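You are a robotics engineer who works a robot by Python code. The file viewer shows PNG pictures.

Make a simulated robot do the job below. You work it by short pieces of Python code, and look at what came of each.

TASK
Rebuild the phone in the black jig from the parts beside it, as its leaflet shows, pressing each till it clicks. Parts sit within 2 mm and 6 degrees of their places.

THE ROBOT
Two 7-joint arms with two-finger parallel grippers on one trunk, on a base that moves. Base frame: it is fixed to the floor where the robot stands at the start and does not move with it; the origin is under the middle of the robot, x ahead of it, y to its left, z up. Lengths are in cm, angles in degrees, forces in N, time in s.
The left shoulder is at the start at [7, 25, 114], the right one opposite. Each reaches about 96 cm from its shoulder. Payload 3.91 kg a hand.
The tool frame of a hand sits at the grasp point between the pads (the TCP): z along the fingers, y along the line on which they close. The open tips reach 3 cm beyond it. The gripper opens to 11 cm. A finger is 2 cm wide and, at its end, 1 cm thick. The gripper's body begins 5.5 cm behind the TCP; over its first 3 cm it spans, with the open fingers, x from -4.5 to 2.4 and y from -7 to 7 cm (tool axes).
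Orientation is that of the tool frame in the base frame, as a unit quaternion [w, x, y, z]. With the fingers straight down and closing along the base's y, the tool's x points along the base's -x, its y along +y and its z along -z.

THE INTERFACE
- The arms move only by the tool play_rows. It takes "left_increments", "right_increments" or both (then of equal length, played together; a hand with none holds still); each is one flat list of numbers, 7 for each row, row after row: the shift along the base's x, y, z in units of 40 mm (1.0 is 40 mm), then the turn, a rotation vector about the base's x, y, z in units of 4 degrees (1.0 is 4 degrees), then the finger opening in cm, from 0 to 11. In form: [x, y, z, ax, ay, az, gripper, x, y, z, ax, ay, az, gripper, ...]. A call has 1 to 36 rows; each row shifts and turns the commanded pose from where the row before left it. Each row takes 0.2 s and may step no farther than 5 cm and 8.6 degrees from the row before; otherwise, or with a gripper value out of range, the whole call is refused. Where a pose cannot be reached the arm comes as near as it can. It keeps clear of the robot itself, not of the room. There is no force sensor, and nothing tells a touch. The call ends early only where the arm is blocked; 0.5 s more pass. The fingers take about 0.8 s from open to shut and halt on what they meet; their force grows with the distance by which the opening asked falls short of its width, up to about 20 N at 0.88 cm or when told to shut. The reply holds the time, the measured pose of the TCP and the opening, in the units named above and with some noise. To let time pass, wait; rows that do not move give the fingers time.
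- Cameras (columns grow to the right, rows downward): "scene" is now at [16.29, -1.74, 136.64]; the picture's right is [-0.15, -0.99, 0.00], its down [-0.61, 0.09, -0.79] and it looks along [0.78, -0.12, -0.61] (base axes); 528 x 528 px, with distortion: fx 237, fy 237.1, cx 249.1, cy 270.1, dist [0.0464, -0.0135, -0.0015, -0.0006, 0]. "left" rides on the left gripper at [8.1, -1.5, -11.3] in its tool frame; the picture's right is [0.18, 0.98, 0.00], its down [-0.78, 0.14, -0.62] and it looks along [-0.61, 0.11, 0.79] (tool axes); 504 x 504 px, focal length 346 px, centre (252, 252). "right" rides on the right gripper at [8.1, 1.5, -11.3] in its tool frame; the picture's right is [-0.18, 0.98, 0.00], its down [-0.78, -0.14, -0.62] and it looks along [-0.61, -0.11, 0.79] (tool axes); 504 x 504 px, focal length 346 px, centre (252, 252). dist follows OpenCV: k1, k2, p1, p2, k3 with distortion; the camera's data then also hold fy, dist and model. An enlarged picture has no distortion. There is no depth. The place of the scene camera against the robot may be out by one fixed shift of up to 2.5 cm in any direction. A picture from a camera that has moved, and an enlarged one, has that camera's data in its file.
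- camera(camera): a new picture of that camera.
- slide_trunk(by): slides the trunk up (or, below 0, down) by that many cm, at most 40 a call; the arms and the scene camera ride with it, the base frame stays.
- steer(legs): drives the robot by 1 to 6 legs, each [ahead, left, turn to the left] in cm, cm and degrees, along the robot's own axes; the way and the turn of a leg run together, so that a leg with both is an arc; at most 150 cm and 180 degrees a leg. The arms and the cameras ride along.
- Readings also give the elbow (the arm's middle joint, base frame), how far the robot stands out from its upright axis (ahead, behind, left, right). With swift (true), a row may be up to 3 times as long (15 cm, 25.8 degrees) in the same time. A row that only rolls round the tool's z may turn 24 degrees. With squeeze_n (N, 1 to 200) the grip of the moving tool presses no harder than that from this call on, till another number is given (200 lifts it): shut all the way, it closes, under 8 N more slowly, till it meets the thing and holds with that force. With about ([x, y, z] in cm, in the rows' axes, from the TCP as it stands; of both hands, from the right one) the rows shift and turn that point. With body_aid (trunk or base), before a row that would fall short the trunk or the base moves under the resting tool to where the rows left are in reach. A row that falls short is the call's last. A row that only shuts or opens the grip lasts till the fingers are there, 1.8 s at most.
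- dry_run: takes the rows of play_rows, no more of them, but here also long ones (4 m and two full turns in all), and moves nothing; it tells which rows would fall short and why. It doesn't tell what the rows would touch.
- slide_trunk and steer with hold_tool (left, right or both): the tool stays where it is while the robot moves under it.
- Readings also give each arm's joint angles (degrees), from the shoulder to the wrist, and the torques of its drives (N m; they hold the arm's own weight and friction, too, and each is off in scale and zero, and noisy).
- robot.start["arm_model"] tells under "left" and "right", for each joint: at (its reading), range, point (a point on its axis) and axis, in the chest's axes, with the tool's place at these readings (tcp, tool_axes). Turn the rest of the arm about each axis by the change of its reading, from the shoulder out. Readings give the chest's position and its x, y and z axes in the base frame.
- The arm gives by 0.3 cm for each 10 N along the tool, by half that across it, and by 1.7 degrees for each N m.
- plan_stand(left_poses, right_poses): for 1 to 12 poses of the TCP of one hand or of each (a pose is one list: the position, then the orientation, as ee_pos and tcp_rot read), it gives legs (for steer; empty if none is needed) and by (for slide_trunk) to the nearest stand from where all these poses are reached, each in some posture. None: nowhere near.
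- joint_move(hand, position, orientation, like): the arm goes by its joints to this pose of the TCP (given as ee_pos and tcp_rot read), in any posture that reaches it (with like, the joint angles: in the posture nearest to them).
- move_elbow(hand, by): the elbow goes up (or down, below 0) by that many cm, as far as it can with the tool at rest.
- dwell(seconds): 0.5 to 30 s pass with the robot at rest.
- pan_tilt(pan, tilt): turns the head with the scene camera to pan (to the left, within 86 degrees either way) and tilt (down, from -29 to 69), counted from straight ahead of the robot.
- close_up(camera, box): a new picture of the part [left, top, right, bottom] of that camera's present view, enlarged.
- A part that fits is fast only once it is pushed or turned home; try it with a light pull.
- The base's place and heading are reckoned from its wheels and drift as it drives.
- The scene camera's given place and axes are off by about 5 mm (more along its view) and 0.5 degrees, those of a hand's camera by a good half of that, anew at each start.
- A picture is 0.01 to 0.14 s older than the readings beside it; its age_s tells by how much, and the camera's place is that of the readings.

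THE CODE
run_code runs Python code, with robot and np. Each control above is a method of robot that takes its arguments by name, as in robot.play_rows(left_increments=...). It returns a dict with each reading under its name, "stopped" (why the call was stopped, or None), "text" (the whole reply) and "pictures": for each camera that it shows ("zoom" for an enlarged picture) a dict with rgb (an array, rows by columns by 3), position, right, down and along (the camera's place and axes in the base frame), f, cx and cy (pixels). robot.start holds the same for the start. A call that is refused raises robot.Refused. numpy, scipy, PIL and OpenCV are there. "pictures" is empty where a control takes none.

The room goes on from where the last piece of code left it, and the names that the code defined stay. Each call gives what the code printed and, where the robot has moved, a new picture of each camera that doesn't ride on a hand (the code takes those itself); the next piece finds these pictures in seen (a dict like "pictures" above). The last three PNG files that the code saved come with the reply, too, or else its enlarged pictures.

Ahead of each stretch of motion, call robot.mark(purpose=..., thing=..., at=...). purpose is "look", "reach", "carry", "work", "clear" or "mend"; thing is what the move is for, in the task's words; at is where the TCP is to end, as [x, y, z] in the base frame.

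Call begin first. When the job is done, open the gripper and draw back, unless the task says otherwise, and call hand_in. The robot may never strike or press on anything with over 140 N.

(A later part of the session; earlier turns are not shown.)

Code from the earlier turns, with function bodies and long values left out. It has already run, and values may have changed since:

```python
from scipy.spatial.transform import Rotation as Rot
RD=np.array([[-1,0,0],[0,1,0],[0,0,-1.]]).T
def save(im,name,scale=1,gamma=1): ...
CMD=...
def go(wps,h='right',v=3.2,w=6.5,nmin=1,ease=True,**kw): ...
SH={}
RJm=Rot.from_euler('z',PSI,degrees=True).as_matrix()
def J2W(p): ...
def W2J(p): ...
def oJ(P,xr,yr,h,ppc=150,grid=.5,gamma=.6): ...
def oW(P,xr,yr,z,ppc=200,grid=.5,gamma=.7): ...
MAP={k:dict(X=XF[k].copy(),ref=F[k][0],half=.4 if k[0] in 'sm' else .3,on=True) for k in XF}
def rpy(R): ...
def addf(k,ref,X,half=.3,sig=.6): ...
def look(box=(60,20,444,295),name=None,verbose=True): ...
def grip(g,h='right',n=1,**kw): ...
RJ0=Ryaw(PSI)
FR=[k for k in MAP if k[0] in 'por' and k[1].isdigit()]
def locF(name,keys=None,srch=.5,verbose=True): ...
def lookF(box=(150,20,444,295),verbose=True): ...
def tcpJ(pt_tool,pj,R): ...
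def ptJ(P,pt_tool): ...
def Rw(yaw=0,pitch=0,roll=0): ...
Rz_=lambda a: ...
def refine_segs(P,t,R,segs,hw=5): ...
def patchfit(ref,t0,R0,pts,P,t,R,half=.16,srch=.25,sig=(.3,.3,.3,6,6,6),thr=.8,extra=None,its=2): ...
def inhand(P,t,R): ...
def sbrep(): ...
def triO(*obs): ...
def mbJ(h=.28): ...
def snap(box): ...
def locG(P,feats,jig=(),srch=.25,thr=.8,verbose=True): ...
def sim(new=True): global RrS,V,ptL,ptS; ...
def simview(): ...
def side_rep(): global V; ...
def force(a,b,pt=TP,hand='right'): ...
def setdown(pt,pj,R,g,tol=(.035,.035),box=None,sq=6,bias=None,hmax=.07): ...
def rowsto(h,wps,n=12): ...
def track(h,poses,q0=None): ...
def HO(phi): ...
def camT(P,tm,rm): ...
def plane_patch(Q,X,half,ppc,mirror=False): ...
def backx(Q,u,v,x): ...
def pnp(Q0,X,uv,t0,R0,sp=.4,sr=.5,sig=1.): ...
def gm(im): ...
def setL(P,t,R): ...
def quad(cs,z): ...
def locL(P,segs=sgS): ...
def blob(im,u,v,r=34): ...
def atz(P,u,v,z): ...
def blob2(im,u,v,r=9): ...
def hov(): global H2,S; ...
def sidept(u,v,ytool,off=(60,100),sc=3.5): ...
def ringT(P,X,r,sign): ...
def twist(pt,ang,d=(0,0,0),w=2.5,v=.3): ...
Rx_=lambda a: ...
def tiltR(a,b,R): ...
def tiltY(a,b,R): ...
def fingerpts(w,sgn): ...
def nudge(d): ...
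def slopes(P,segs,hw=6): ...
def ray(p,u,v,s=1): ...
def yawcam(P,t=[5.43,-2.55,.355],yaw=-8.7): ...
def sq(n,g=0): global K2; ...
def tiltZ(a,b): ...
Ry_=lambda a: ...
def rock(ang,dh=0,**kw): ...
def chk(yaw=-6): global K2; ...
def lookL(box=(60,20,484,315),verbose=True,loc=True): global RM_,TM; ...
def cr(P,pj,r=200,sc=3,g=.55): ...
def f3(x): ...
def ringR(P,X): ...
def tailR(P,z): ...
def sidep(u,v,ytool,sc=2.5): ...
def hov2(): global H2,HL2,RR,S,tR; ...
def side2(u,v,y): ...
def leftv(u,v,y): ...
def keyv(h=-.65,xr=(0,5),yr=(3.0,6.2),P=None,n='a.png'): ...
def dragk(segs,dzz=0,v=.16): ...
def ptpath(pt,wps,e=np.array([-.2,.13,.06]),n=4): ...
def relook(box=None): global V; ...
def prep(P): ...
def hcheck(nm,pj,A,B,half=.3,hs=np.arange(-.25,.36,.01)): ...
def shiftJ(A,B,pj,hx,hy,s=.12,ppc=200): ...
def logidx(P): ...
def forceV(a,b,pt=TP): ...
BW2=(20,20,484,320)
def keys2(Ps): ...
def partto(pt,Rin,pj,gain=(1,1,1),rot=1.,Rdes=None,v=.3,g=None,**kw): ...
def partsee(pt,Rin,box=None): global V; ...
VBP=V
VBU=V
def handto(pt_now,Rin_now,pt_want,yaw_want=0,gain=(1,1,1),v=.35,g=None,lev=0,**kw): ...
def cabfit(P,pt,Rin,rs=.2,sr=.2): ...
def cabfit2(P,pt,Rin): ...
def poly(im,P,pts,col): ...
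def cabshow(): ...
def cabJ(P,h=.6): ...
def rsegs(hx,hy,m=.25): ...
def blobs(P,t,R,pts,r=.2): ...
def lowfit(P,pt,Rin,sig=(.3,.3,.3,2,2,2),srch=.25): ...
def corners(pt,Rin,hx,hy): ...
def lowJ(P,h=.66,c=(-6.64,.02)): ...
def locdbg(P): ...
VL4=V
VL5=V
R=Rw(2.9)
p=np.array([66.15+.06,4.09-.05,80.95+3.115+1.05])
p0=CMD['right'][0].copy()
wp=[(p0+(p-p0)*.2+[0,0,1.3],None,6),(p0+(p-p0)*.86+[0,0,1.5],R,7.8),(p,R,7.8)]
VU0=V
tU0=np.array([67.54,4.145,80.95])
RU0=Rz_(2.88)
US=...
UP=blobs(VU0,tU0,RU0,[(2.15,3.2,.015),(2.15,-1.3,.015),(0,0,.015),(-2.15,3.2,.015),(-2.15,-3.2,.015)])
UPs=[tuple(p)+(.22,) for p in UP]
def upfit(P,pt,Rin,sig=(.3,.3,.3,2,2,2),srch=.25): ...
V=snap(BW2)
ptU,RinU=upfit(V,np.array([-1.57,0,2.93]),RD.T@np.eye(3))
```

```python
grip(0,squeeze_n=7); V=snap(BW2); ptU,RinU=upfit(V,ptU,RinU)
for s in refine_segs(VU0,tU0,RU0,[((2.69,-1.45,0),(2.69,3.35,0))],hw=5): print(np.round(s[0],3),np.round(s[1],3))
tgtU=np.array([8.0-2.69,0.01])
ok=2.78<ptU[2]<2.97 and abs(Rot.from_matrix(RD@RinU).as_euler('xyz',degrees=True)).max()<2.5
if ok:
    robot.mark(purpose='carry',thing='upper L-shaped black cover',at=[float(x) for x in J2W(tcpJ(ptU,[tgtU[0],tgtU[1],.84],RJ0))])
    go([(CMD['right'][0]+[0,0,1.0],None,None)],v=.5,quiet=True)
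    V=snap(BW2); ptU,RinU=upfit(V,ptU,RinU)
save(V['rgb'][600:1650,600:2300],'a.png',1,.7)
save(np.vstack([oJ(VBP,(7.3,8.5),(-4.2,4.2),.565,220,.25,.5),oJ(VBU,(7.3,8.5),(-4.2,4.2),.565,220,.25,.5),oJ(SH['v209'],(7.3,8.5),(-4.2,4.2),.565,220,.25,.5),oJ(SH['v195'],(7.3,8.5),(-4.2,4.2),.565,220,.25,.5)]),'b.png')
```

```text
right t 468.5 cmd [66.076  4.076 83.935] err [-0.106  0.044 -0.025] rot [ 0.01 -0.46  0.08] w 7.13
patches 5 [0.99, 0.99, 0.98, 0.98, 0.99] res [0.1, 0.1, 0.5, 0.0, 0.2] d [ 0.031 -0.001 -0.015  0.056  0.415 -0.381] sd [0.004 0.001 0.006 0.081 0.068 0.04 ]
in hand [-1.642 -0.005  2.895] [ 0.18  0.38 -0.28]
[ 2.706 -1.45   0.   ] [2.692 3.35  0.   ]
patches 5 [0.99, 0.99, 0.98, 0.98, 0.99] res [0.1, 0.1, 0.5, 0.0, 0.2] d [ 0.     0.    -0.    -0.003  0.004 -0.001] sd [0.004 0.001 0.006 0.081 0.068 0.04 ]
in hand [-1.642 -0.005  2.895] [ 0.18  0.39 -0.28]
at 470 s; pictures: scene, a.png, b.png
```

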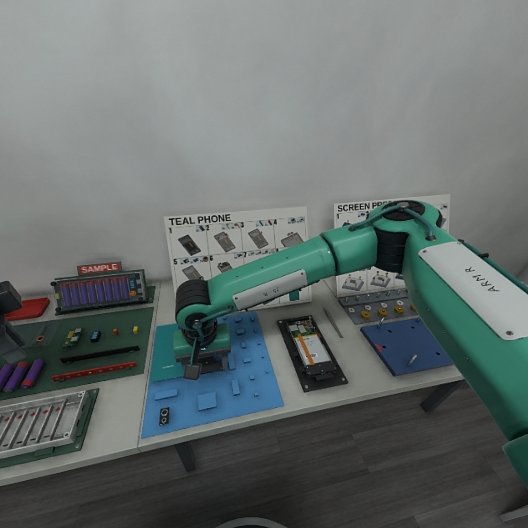

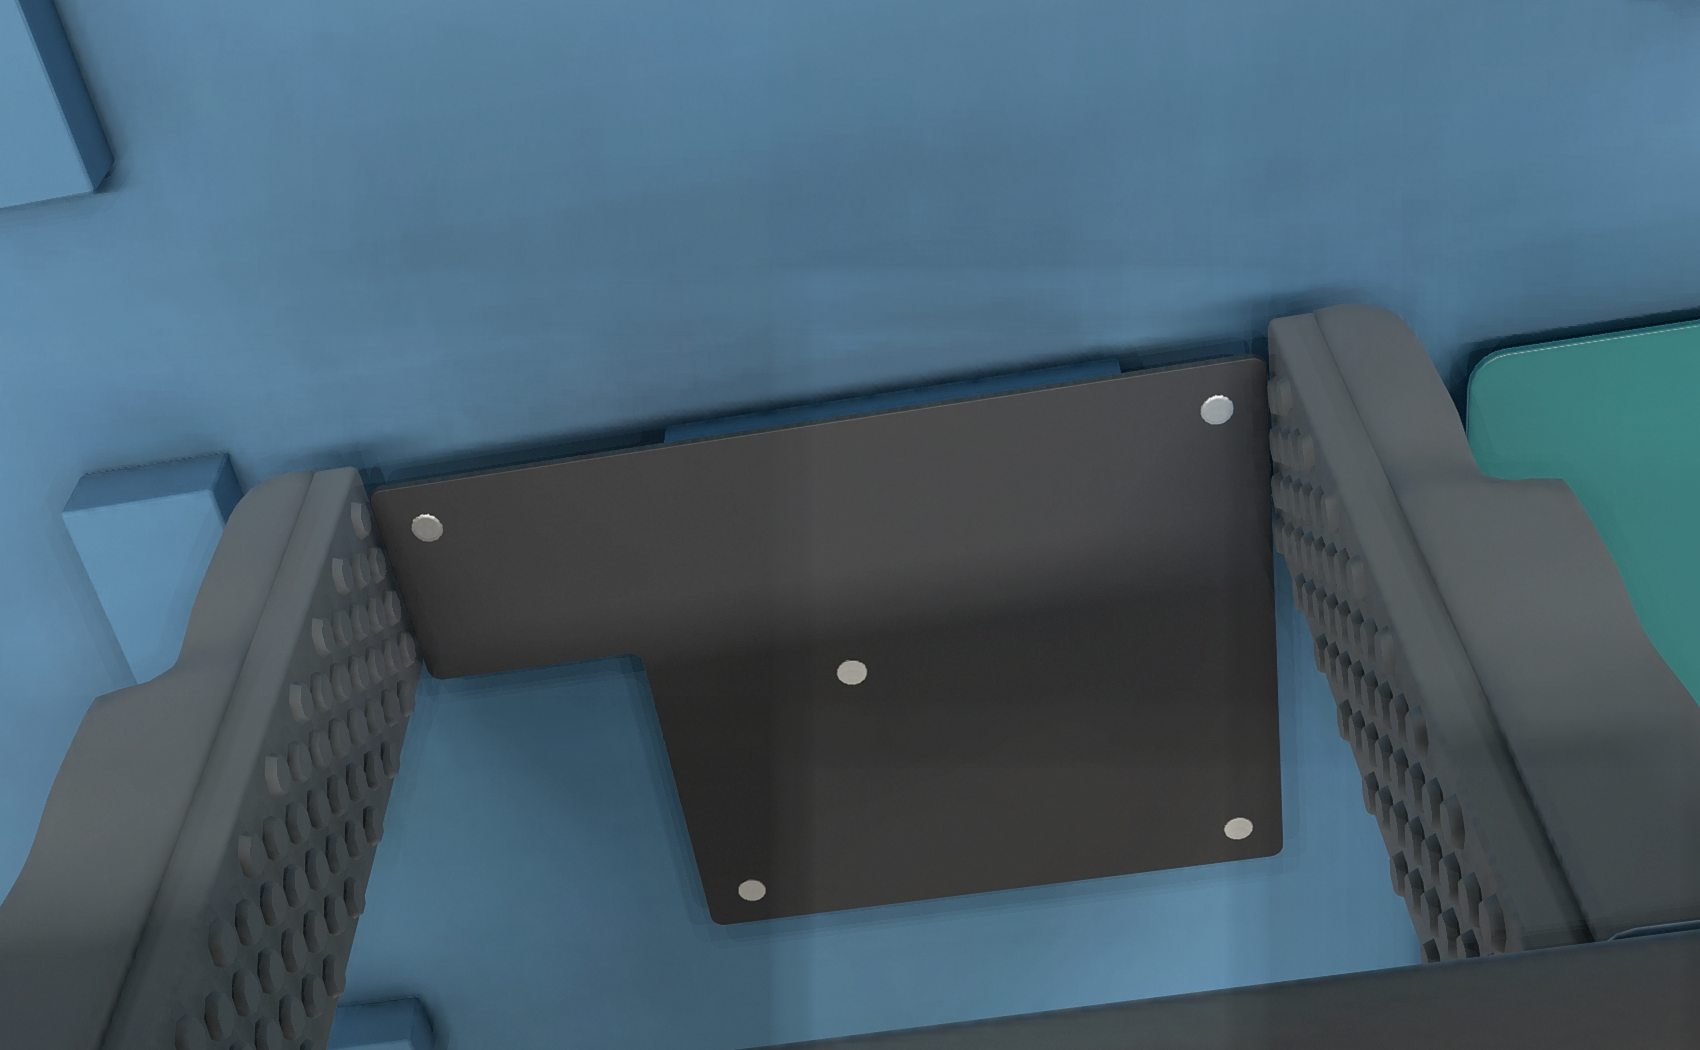

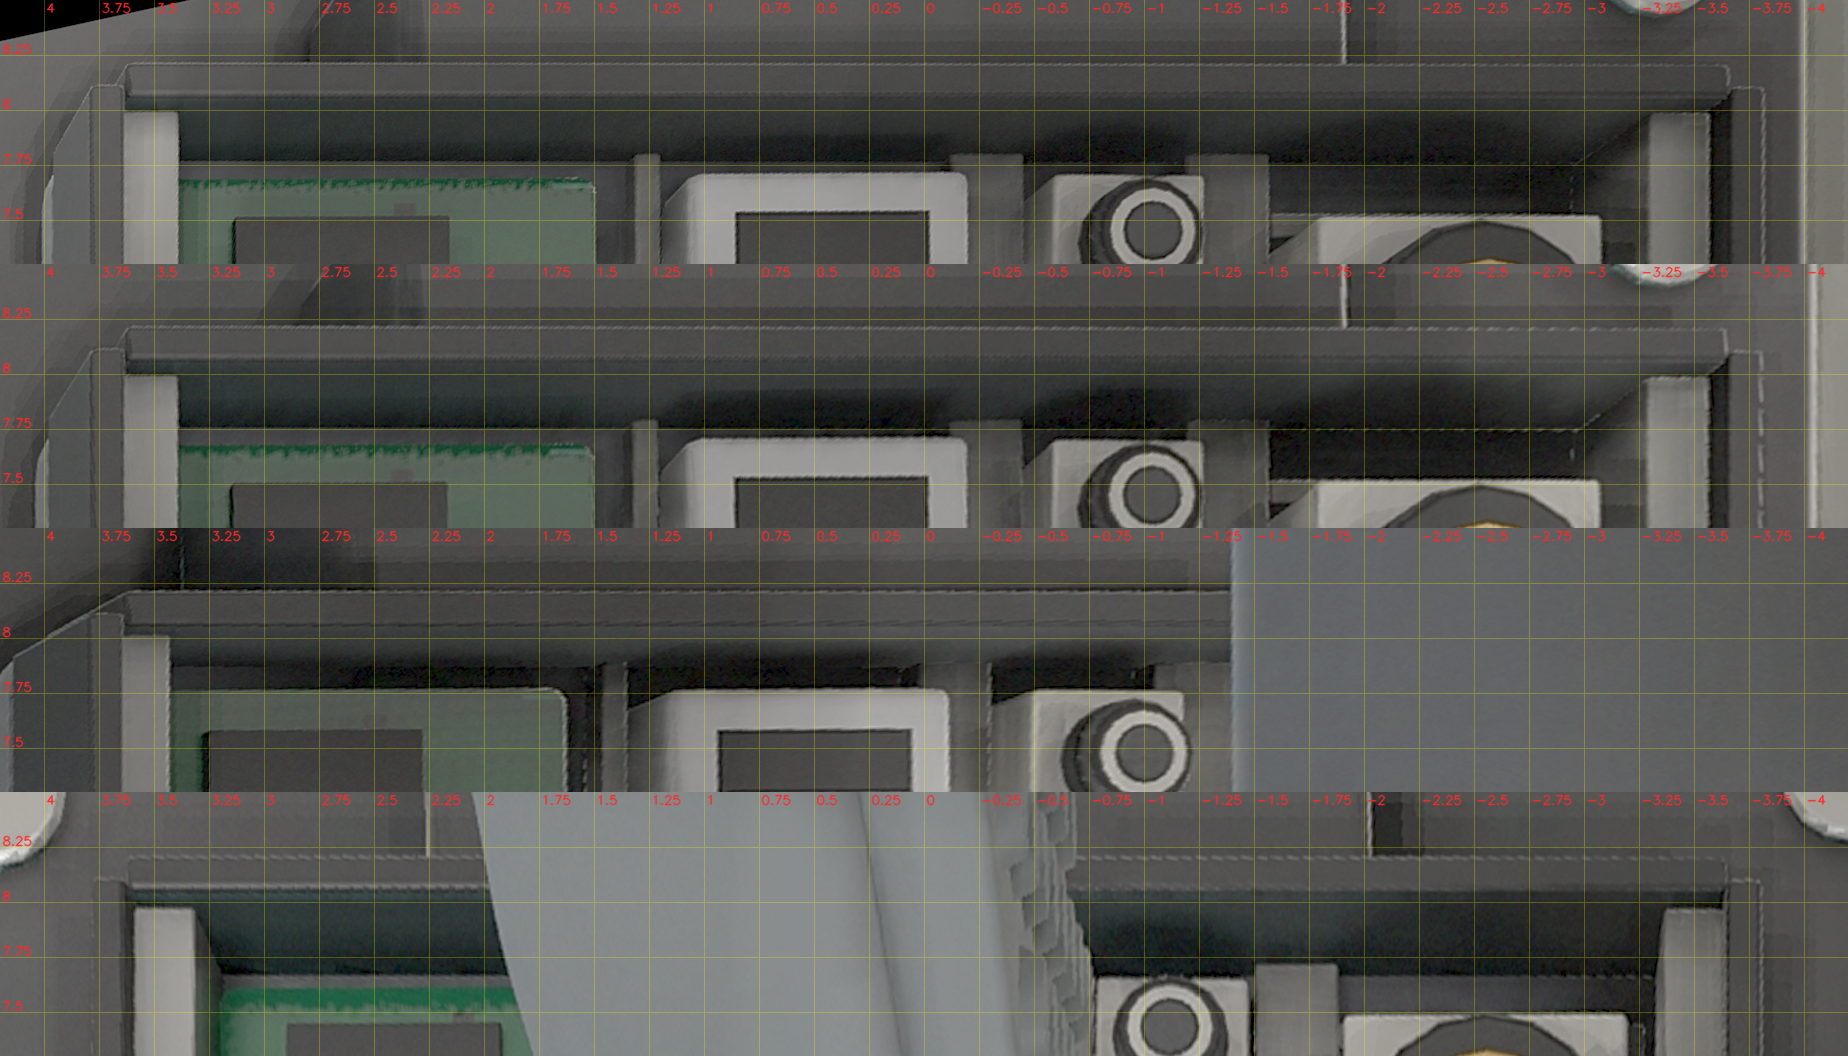

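```python
tgtU=np.array([5.30,-.01])
R=RJm@Rz_(-.3)@(RD@RinU).T@RD; print(rpy(RJm.T@R))
p=J2W(tcpJ(ptU,[tgtU[0],tgtU[1],1.5],R))-np.array([-.1,-.0,.03]); p0=CMD['right'][0].copy()
go([(p0+(p-p0)*.1+[0,0,1.9],None,None),(p0+(p-p0)*.88+[0,0,1.3],R,None),(p,R,None)],v=2.8)
V=lookF(BW2); VU1=V; ptU,RinU=upfit(V,ptU,RinU); print(ptJ(V,ptU),Rot.from_matrix(RJm.T@V['T'][1]@RinU).as_euler('xyz',degrees=True)); locdbg(V)
save(V['rgb'],'a.png',.65,.7)
```

```text
[-0.18 -0.39 -0.02]
right t 472.4 cmd [ 72.622 -22.158  86.134] err [-0.232 -0.002 -0.034] rot [-0.16 -0.42 -0.22] w 7.13
v282 frame: n 17 res 0.6 J [3.589 0.062 4.298] rpy [-0.73 -0.76 -0.15] d prior [ 0.08  0.06 -0.02 -0.37  0.02  0.08]
patches 5 [0.99, 0.99, 0.98, 0.97, 0.98] res [0.1, 0.0, 0.3, 0.1, 0.2] d [ 0.001  0.    -0.003  0.014  0.011  0.016] sd [0.005 0.001 0.006 0.08  0.068 0.04 ]
in hand [-1.644 -0.005  2.898] [ 0.2   0.4  -0.27]
[5.27  0.015 1.422] [-0.535 -0.363 -0.422]
n5 [-0.5   3.3   0.22] 0.8 [-0.026  0.078  0.   ]
y4 [2.95 3.72 0.54] 0.72 [-0.018 -0.062  0.   ]
y5 [0.53 3.72 0.54] 0.92 [-0.007 -0.038  0.   ]
y6 [-0.5  -3.3   0.22] 0.92 [-0.007 -0.058  0.   ]
b4 [3.05 2.6  0.14] 0.86 [-0.014  0.019  0.   ]
k8 [ 6.3   -0.8    0.385] 0.71 [ 0.009 -0.044  0.   ]
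t1 [1.65 2.4  0.42] 0.99 [-0.001  0.     0.   ]
t3 [-0.3  -0.2   0.42] 0.94 [-0.001  0.004  0.   ]
t4 [ 0.2  -0.8   0.42] 0.96 [-0.     0.002  0.   ]
t5 [-2.9   2.4   0.42] 0.98 [ 0.005 -0.001  0.   ]
t6 [-2.9  -0.3   0.42] 0.9 [-0.004  0.003  0.   ]
t7 [-3.6   0.75  0.42] 0.98 [-0.002  0.001  0.   ]
t8 [ 0.6  -1.5   0.42] 0.98 [0.001 0.001 0.   ]
u4 [-2.9   0.6   0.42] 0.99 [ 0.003 -0.002  0.   ]
t9 [-0.3   2.4   0.42] 0.99 [-0.001 -0.001  0.   ]
t10 [-3.55 -0.4   0.42] 0.99 [-0.    -0.004  0.   ]
t11 [-0.3   0.6   0.42] 0.94 [-0.001 -0.001  0.   ]
t12 [1.6  0.5  0.42] 0.99 [-0.004  0.001  0.   ]
t13 [2.5  2.95 0.42] 0.89 [0.011 0.001 0.   ]
w3 [0.5  3.75 0.55] 0.89 [-0.02  -0.025  0.   ]
x5 [-0.62  3.45  0.3 ] 0.98 [0.02  0.008 0.   ]
at 472 s; pictures: scene, a.png
```

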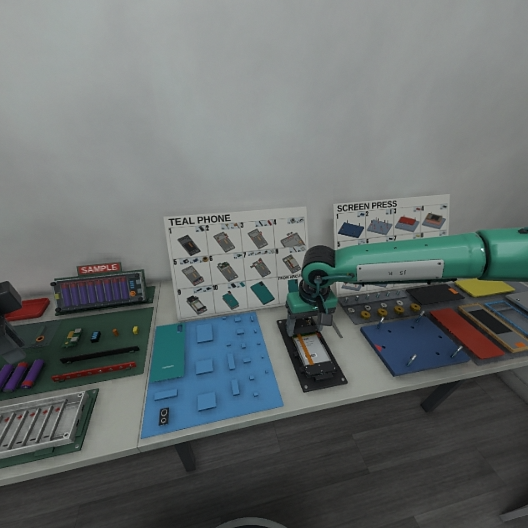

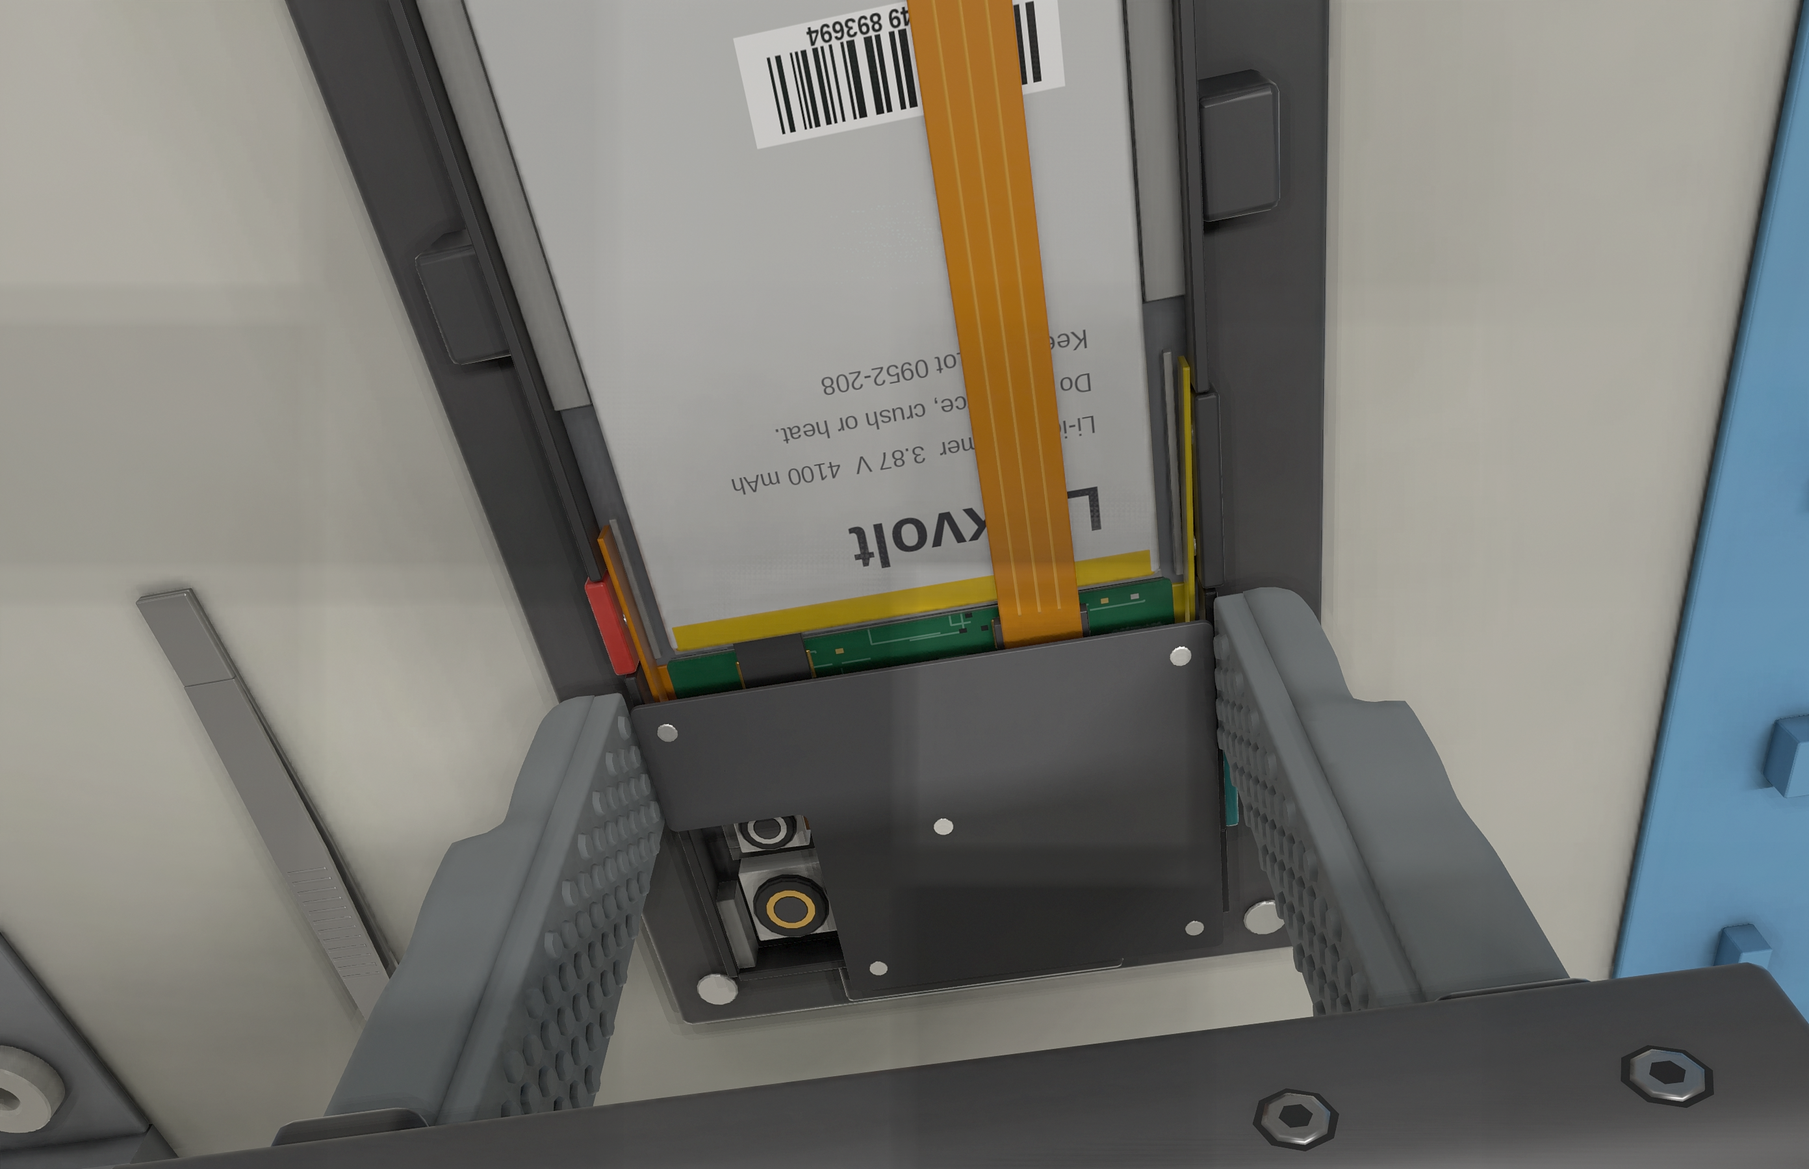

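```python
addf('z1','v253',J2W((7.0,-2.55,.56)),.4); FR.append('z1')
addf('z2','v253',J2W((2.5,-3.0,.42)),.2); FR.append('z2')
addf('z3','v254',J2W((1.6,-.35,.42)),.25); FR.append('z3')
for k in('t1','t13'): MAP[k]['on']=True
V['prior']=V['T']; locF(V['name']); locdbg(V); print(ptJ(V,ptU),Rot.from_matrix(RJm.T@V['T'][1]@RinU).as_euler('xyz',degrees=True))
a=np.hstack([oJ(V,(4.5,8.6),(-4.2,-1.2),.565,220,.25,.5),oJ(VBP,(4.5,8.6),(-4.2,-1.2),.565,220,.25,.5),oJ(V,(4.5,8.6),(3,4.4),.565,220,.25,.5)]); b=oJ(V,(0,3.4),(-4.2,4.2),.565,220,.25,.5)
save(a,'a.png'); save(b,'b.png')
```

```text
v282 frame: n 18 res 0.7 J [3.601 0.062 4.291] rpy [-0.77 -0.54 -0.18] d prior [ 0.01  0.   -0.01 -0.05  0.21 -0.03]
n5 [-0.5   3.3   0.22] 0.8 [-0.026  0.079  0.   ]
y4 [2.95 3.72 0.54] 0.72 [-0.023 -0.064  0.   ]
y5 [0.53 3.72 0.54] 0.92 [-0.007 -0.038  0.   ]
y6 [-0.5  -3.3   0.22] 0.93 [-0.009 -0.062  0.   ]
b4 [3.05 2.6  0.14] 0.85 [-0.019  0.018  0.   ]
k8 [ 6.3   -0.8    0.385] 0.71 [-0.005 -0.044  0.   ]
t1 [1.65 2.4  0.42] 0.99 [-0.002 -0.001  0.   ]
t3 [-0.3  -0.2   0.42] 0.94 [-0.001  0.003  0.   ]
t4 [ 0.2  -0.8   0.42] 0.96 [-0.001  0.001  0.   ]
t5 [-2.9   2.4   0.42] 0.98 [0.005 0.001 0.   ]
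t6 [-2.9  -0.3   0.42] 0.9 [-0.003  0.002  0.   ]
t7 [-3.6   0.75  0.42] 0.98 [-0.002  0.002  0.   ]
t8 [ 0.6  -1.5   0.42] 0.98 [-0. -0.  0.]
u4 [-2.9   0.6   0.42] 0.99 [ 0.003 -0.002  0.   ]
t9 [-0.3   2.4   0.42] 0.99 [ 0.    -0.001  0.   ]
t10 [-3.55 -0.4   0.42] 0.98 [-0.001 -0.004  0.   ]
t11 [-0.3   0.6   0.42] 0.94 [-0.001 -0.002  0.   ]
t12 [1.6  0.5  0.42] 0.99 [-0.006 -0.     0.   ]
t13 [2.5  2.95 0.42] 0.89 [ 0.008 -0.     0.   ]
w3 [0.5  3.75 0.55] 0.89 [-0.019 -0.025  0.   ]
x5 [-0.62  3.45  0.3 ] 0.98 [0.021 0.009 0.   ]
z1 [ 7.   -2.55  0.56] 0.98 [0.007 0.028 0.   ]
z3 [ 1.6  -0.35  0.42] 0.83 [-0.007  0.003  0.   ]
[5.272 0.013 1.409] [-0.574 -0.151 -0.45 ]
at 472 s; pictures: a.png, b.png
```

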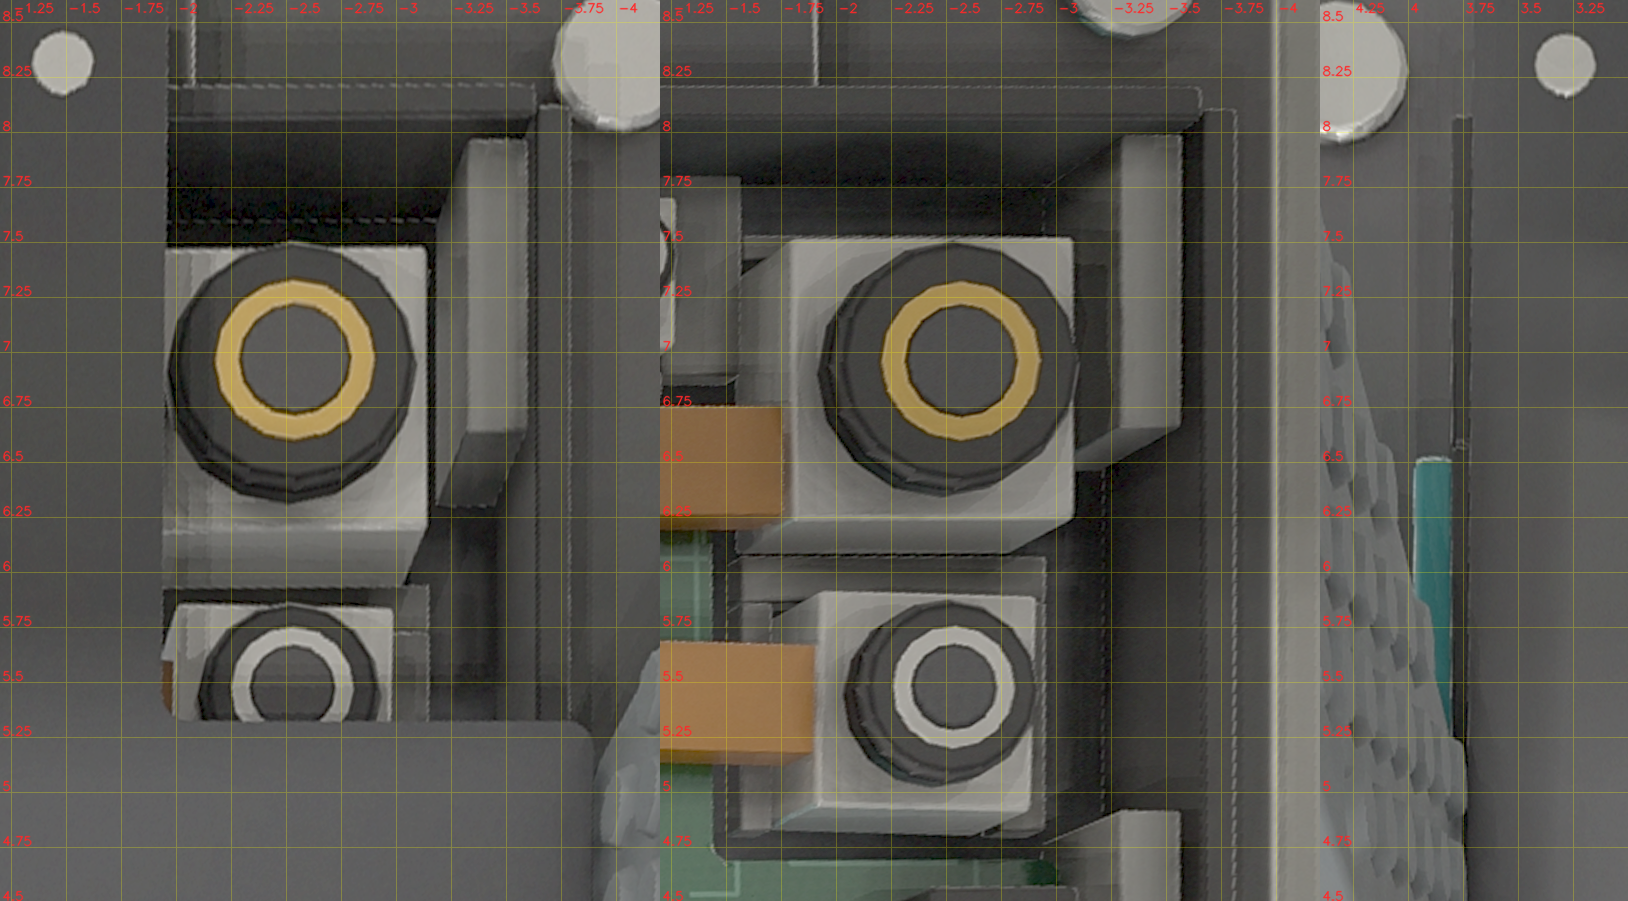

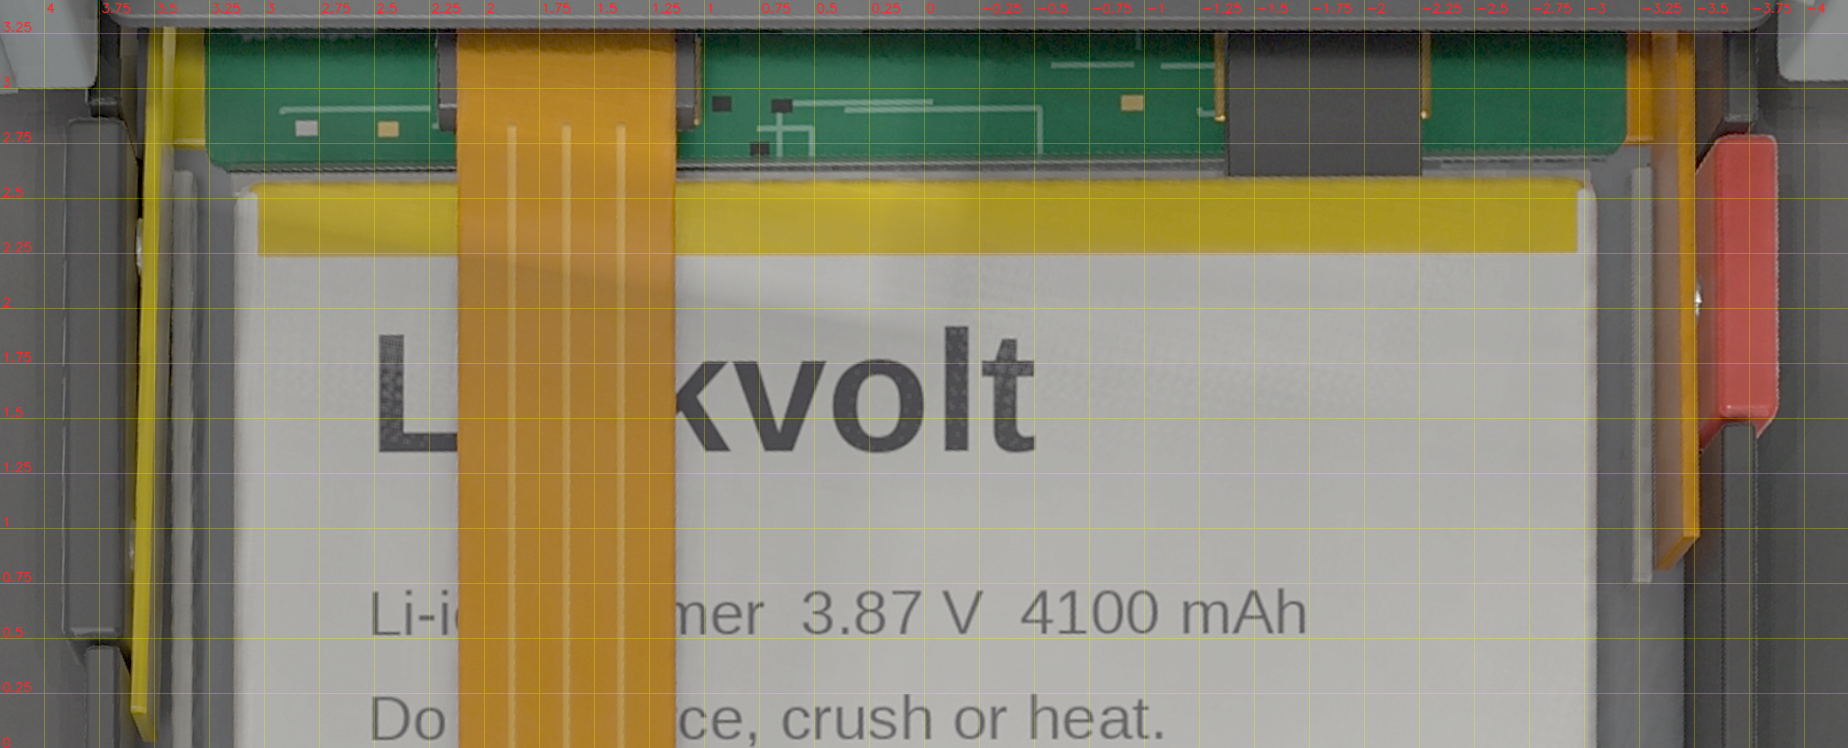

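```python
for k in('y5','y6','w3','n5','y4','y7'): MAP[k]['on']=False
for k,(x,y,h,hf) in dict(z1=(6.97,-2.53,.56,.4),z4=(.5,3.72,.54,.2),z5=(1.5,-3.75,.54,.2),z6=(2.45,-2.95,.42,.2),z7=(8.0,-3.6,.53,.2)).items():
    addf(k,VU1['name'],J2W((x,y,h)),hf)
    if k not in FR: FR.append(k)
tgtU=np.array([5.29,.005])
def cornersU():
    tt,RT=V['T']; return np.array([W2J(tt+RT@(ptU+RinU@np.array(c))) for c in((2.695,3.6,0),(2.695,-1.755,0),(-.544,-3.603,0),(-2.417,-3.603,0),(-2.417,3.6,0))])
partto(ptU,RinU,(tgtU[0],tgtU[1],.9),rot=.8,v=.3)
q,a=partsee(ptU,RinU); print('tips',ptJ(V,[0,3.7,3.115]),ptJ(V,[0,-3.7,3.115])); print(cornersU())
save(V['rgb'][600:1650,600:2300],'a.png',1,.6)
```

```text
t 473.2 [5.292 0.001 0.949] [-0.16 -0.12  0.05] e [-0.142  0.05  -0.017]
tips [3.63  3.695 0.693] [ 3.671 -3.705  0.74 ]
[[ 7.984  3.603  0.944]
 [ 7.989 -1.752  0.959]
 [ 4.752 -3.603  0.958]
 [ 2.879 -3.604  0.954]
 [ 2.872  3.599  0.933]]
at 473 s; pictures: scene, a.png
```

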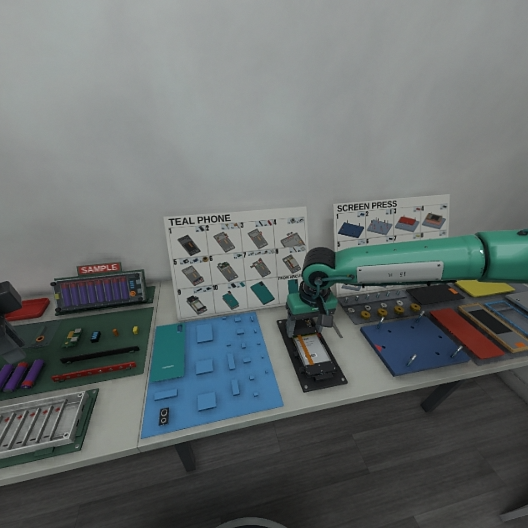

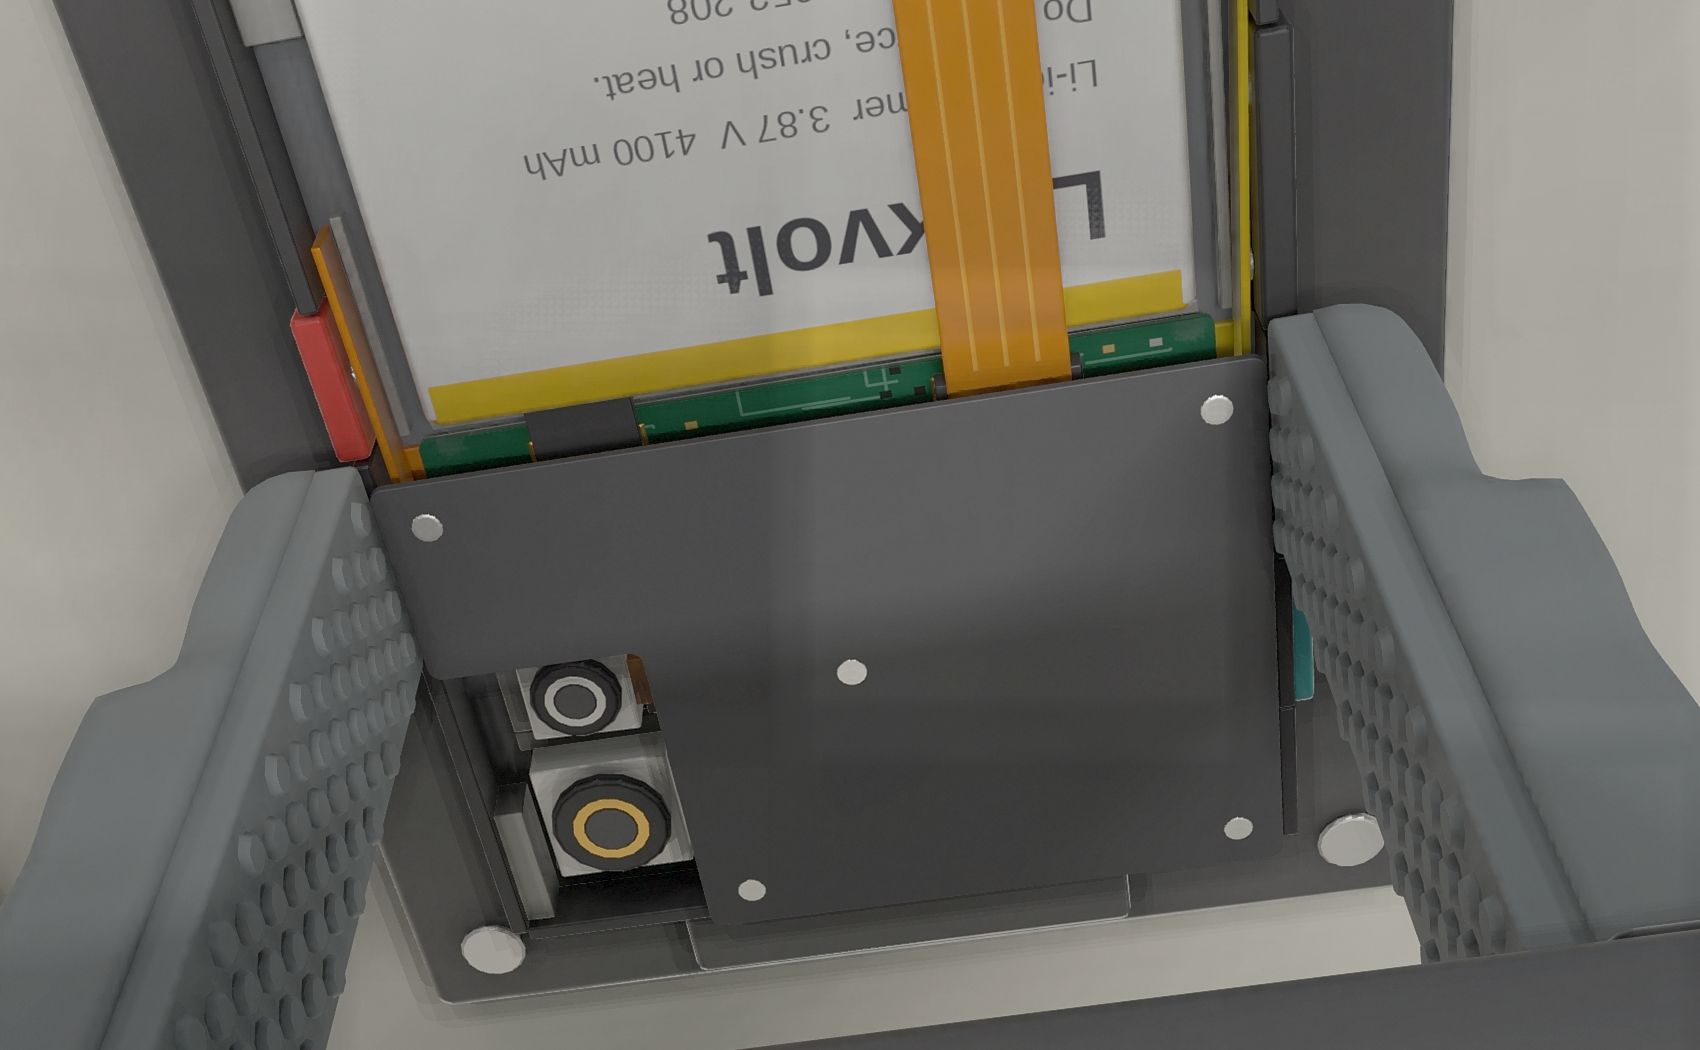

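```python
partto(ptU,RinU,(tgtU[0],tgtU[1],.83),rot=.5,v=.3)
q,a=partsee(ptU,RinU); print('tips',ptJ(V,[0,3.7,3.115]),ptJ(V,[0,-3.7,3.115])); C=cornersU(); print(C)
def upJ(P,h=.66):
    t1,R1=patchfit(VU0,tU0,RU0,UPs,P,J2W((tgtU[0],tgtU[1],h)),RJm,srch=.25,sig=(.3,.3,.3,2,2,2),thr=.7)
    print('cover',W2J(t1),Rot.from_matrix(RJm.T@R1).as_euler('xyz',degrees=True).round(2)); print(np.array([W2J(t1+R1@np.array(c)) for c in((2.695,3.6,0),(2.695,-1.755,0),(-.544,-3.603,0),(-2.417,-3.603,0),(-2.417,3.6,0))])); return t1,R1
if C[:,1].max()<3.635 and C[:,1].min()>-3.625 and 7.93<C[:,0].max()<8.02:
    robot.mark(purpose='clear',thing='upper L-shaped black cover',at=[float(x) for x in CMD['right'][0]+[0,0,.5]])
    grip(7.6,squeeze_n=7); V=lookF(BW2); VU2=V; upJ(V)
save(V['rgb'][600:1650,600:2300],'a.png',1,.6)
```

```text
t 473.8 [5.277 0.042 0.826] [ 0.26 -0.2   0.04] e [-0.163  0.068 -0.025]
tips [3.616 3.739 0.597] [ 3.655 -3.661  0.588]
[[ 7.97   3.644  0.852]
 [ 7.973 -1.711  0.828]
 [ 4.735 -3.561  0.808]
 [ 2.862 -3.562  0.801]
 [ 2.858  3.641  0.835]]
at 474 s; pictures: scene, a.png
```

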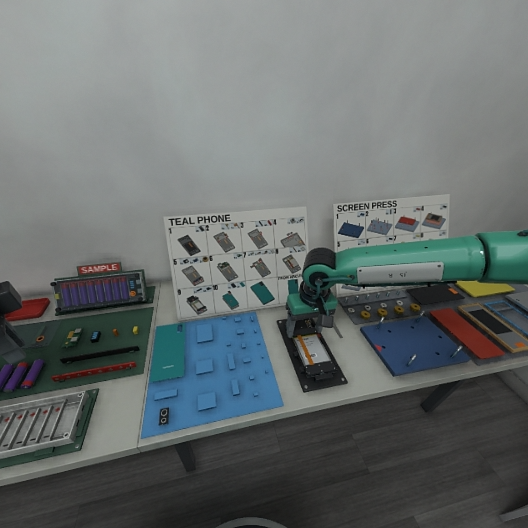

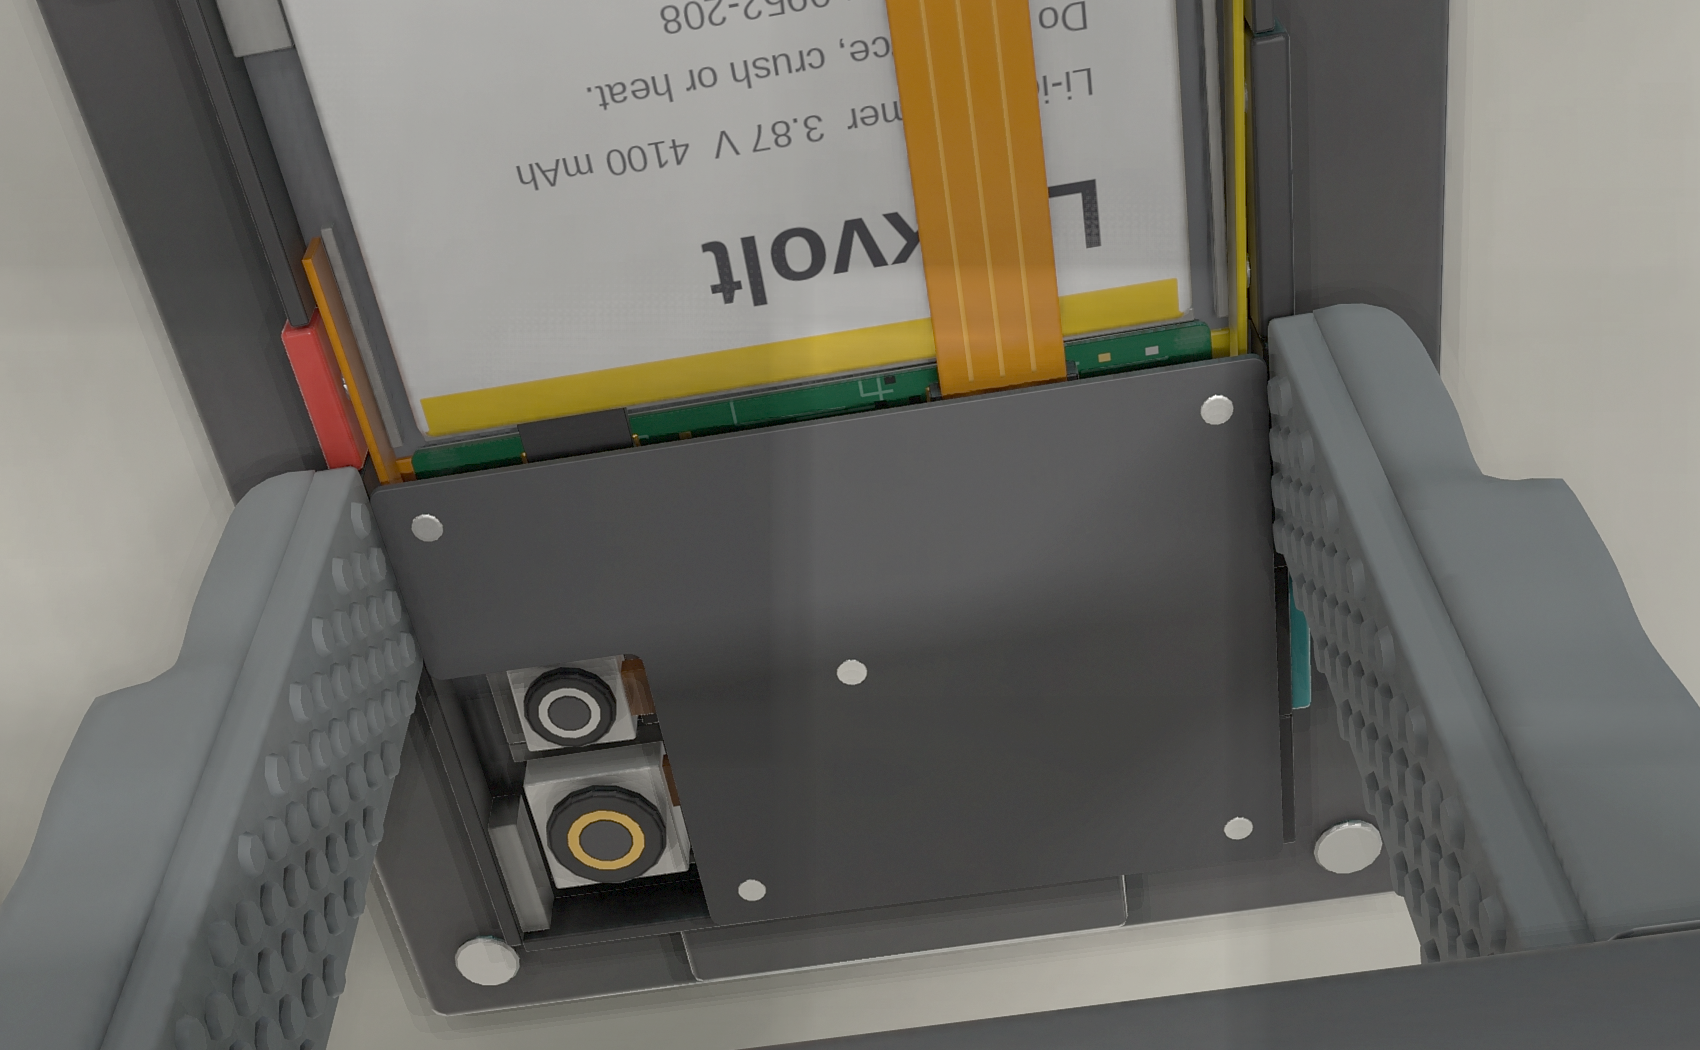

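```python
partto(ptU,RinU,(tgtU[0],tgtU[1],.85),gain=(.8,.9,1),rot=.3,v=.3)
q,a=partsee(ptU,RinU); print('tips',ptJ(V,[0,3.7,3.115]),ptJ(V,[0,-3.7,3.115])); C=cornersU(); print(C)
if C[:,1].max()<3.637 and C[:,1].min()>-3.625 and 7.92<C[:,0].max()<8.025:
    robot.mark(purpose='clear',thing='upper L-shaped black cover',at=[float(x) for x in CMD['right'][0]+[0,0,.5]])
    grip(7.6,squeeze_n=7); V=lookF(BW2); VU2=V; upJ(V)
save(V['rgb'][600:1650,600:2300],'a.png',1,.6)
```

```text
t 474.3 [ 5.353 -0.027  0.829] [ 0.18 -0.07  0.03] e [-0.092  0.036 -0.044]
tips [3.693 3.67  0.597] [ 3.73 -3.73  0.6 ]
[[ 8.047  3.574  0.843]
 [ 8.049 -1.781  0.827]
 [ 4.811 -3.63   0.817]
 [ 2.938 -3.631  0.815]
 [ 2.935  3.572  0.837]]
at 474 s; pictures: scene, a.png
```

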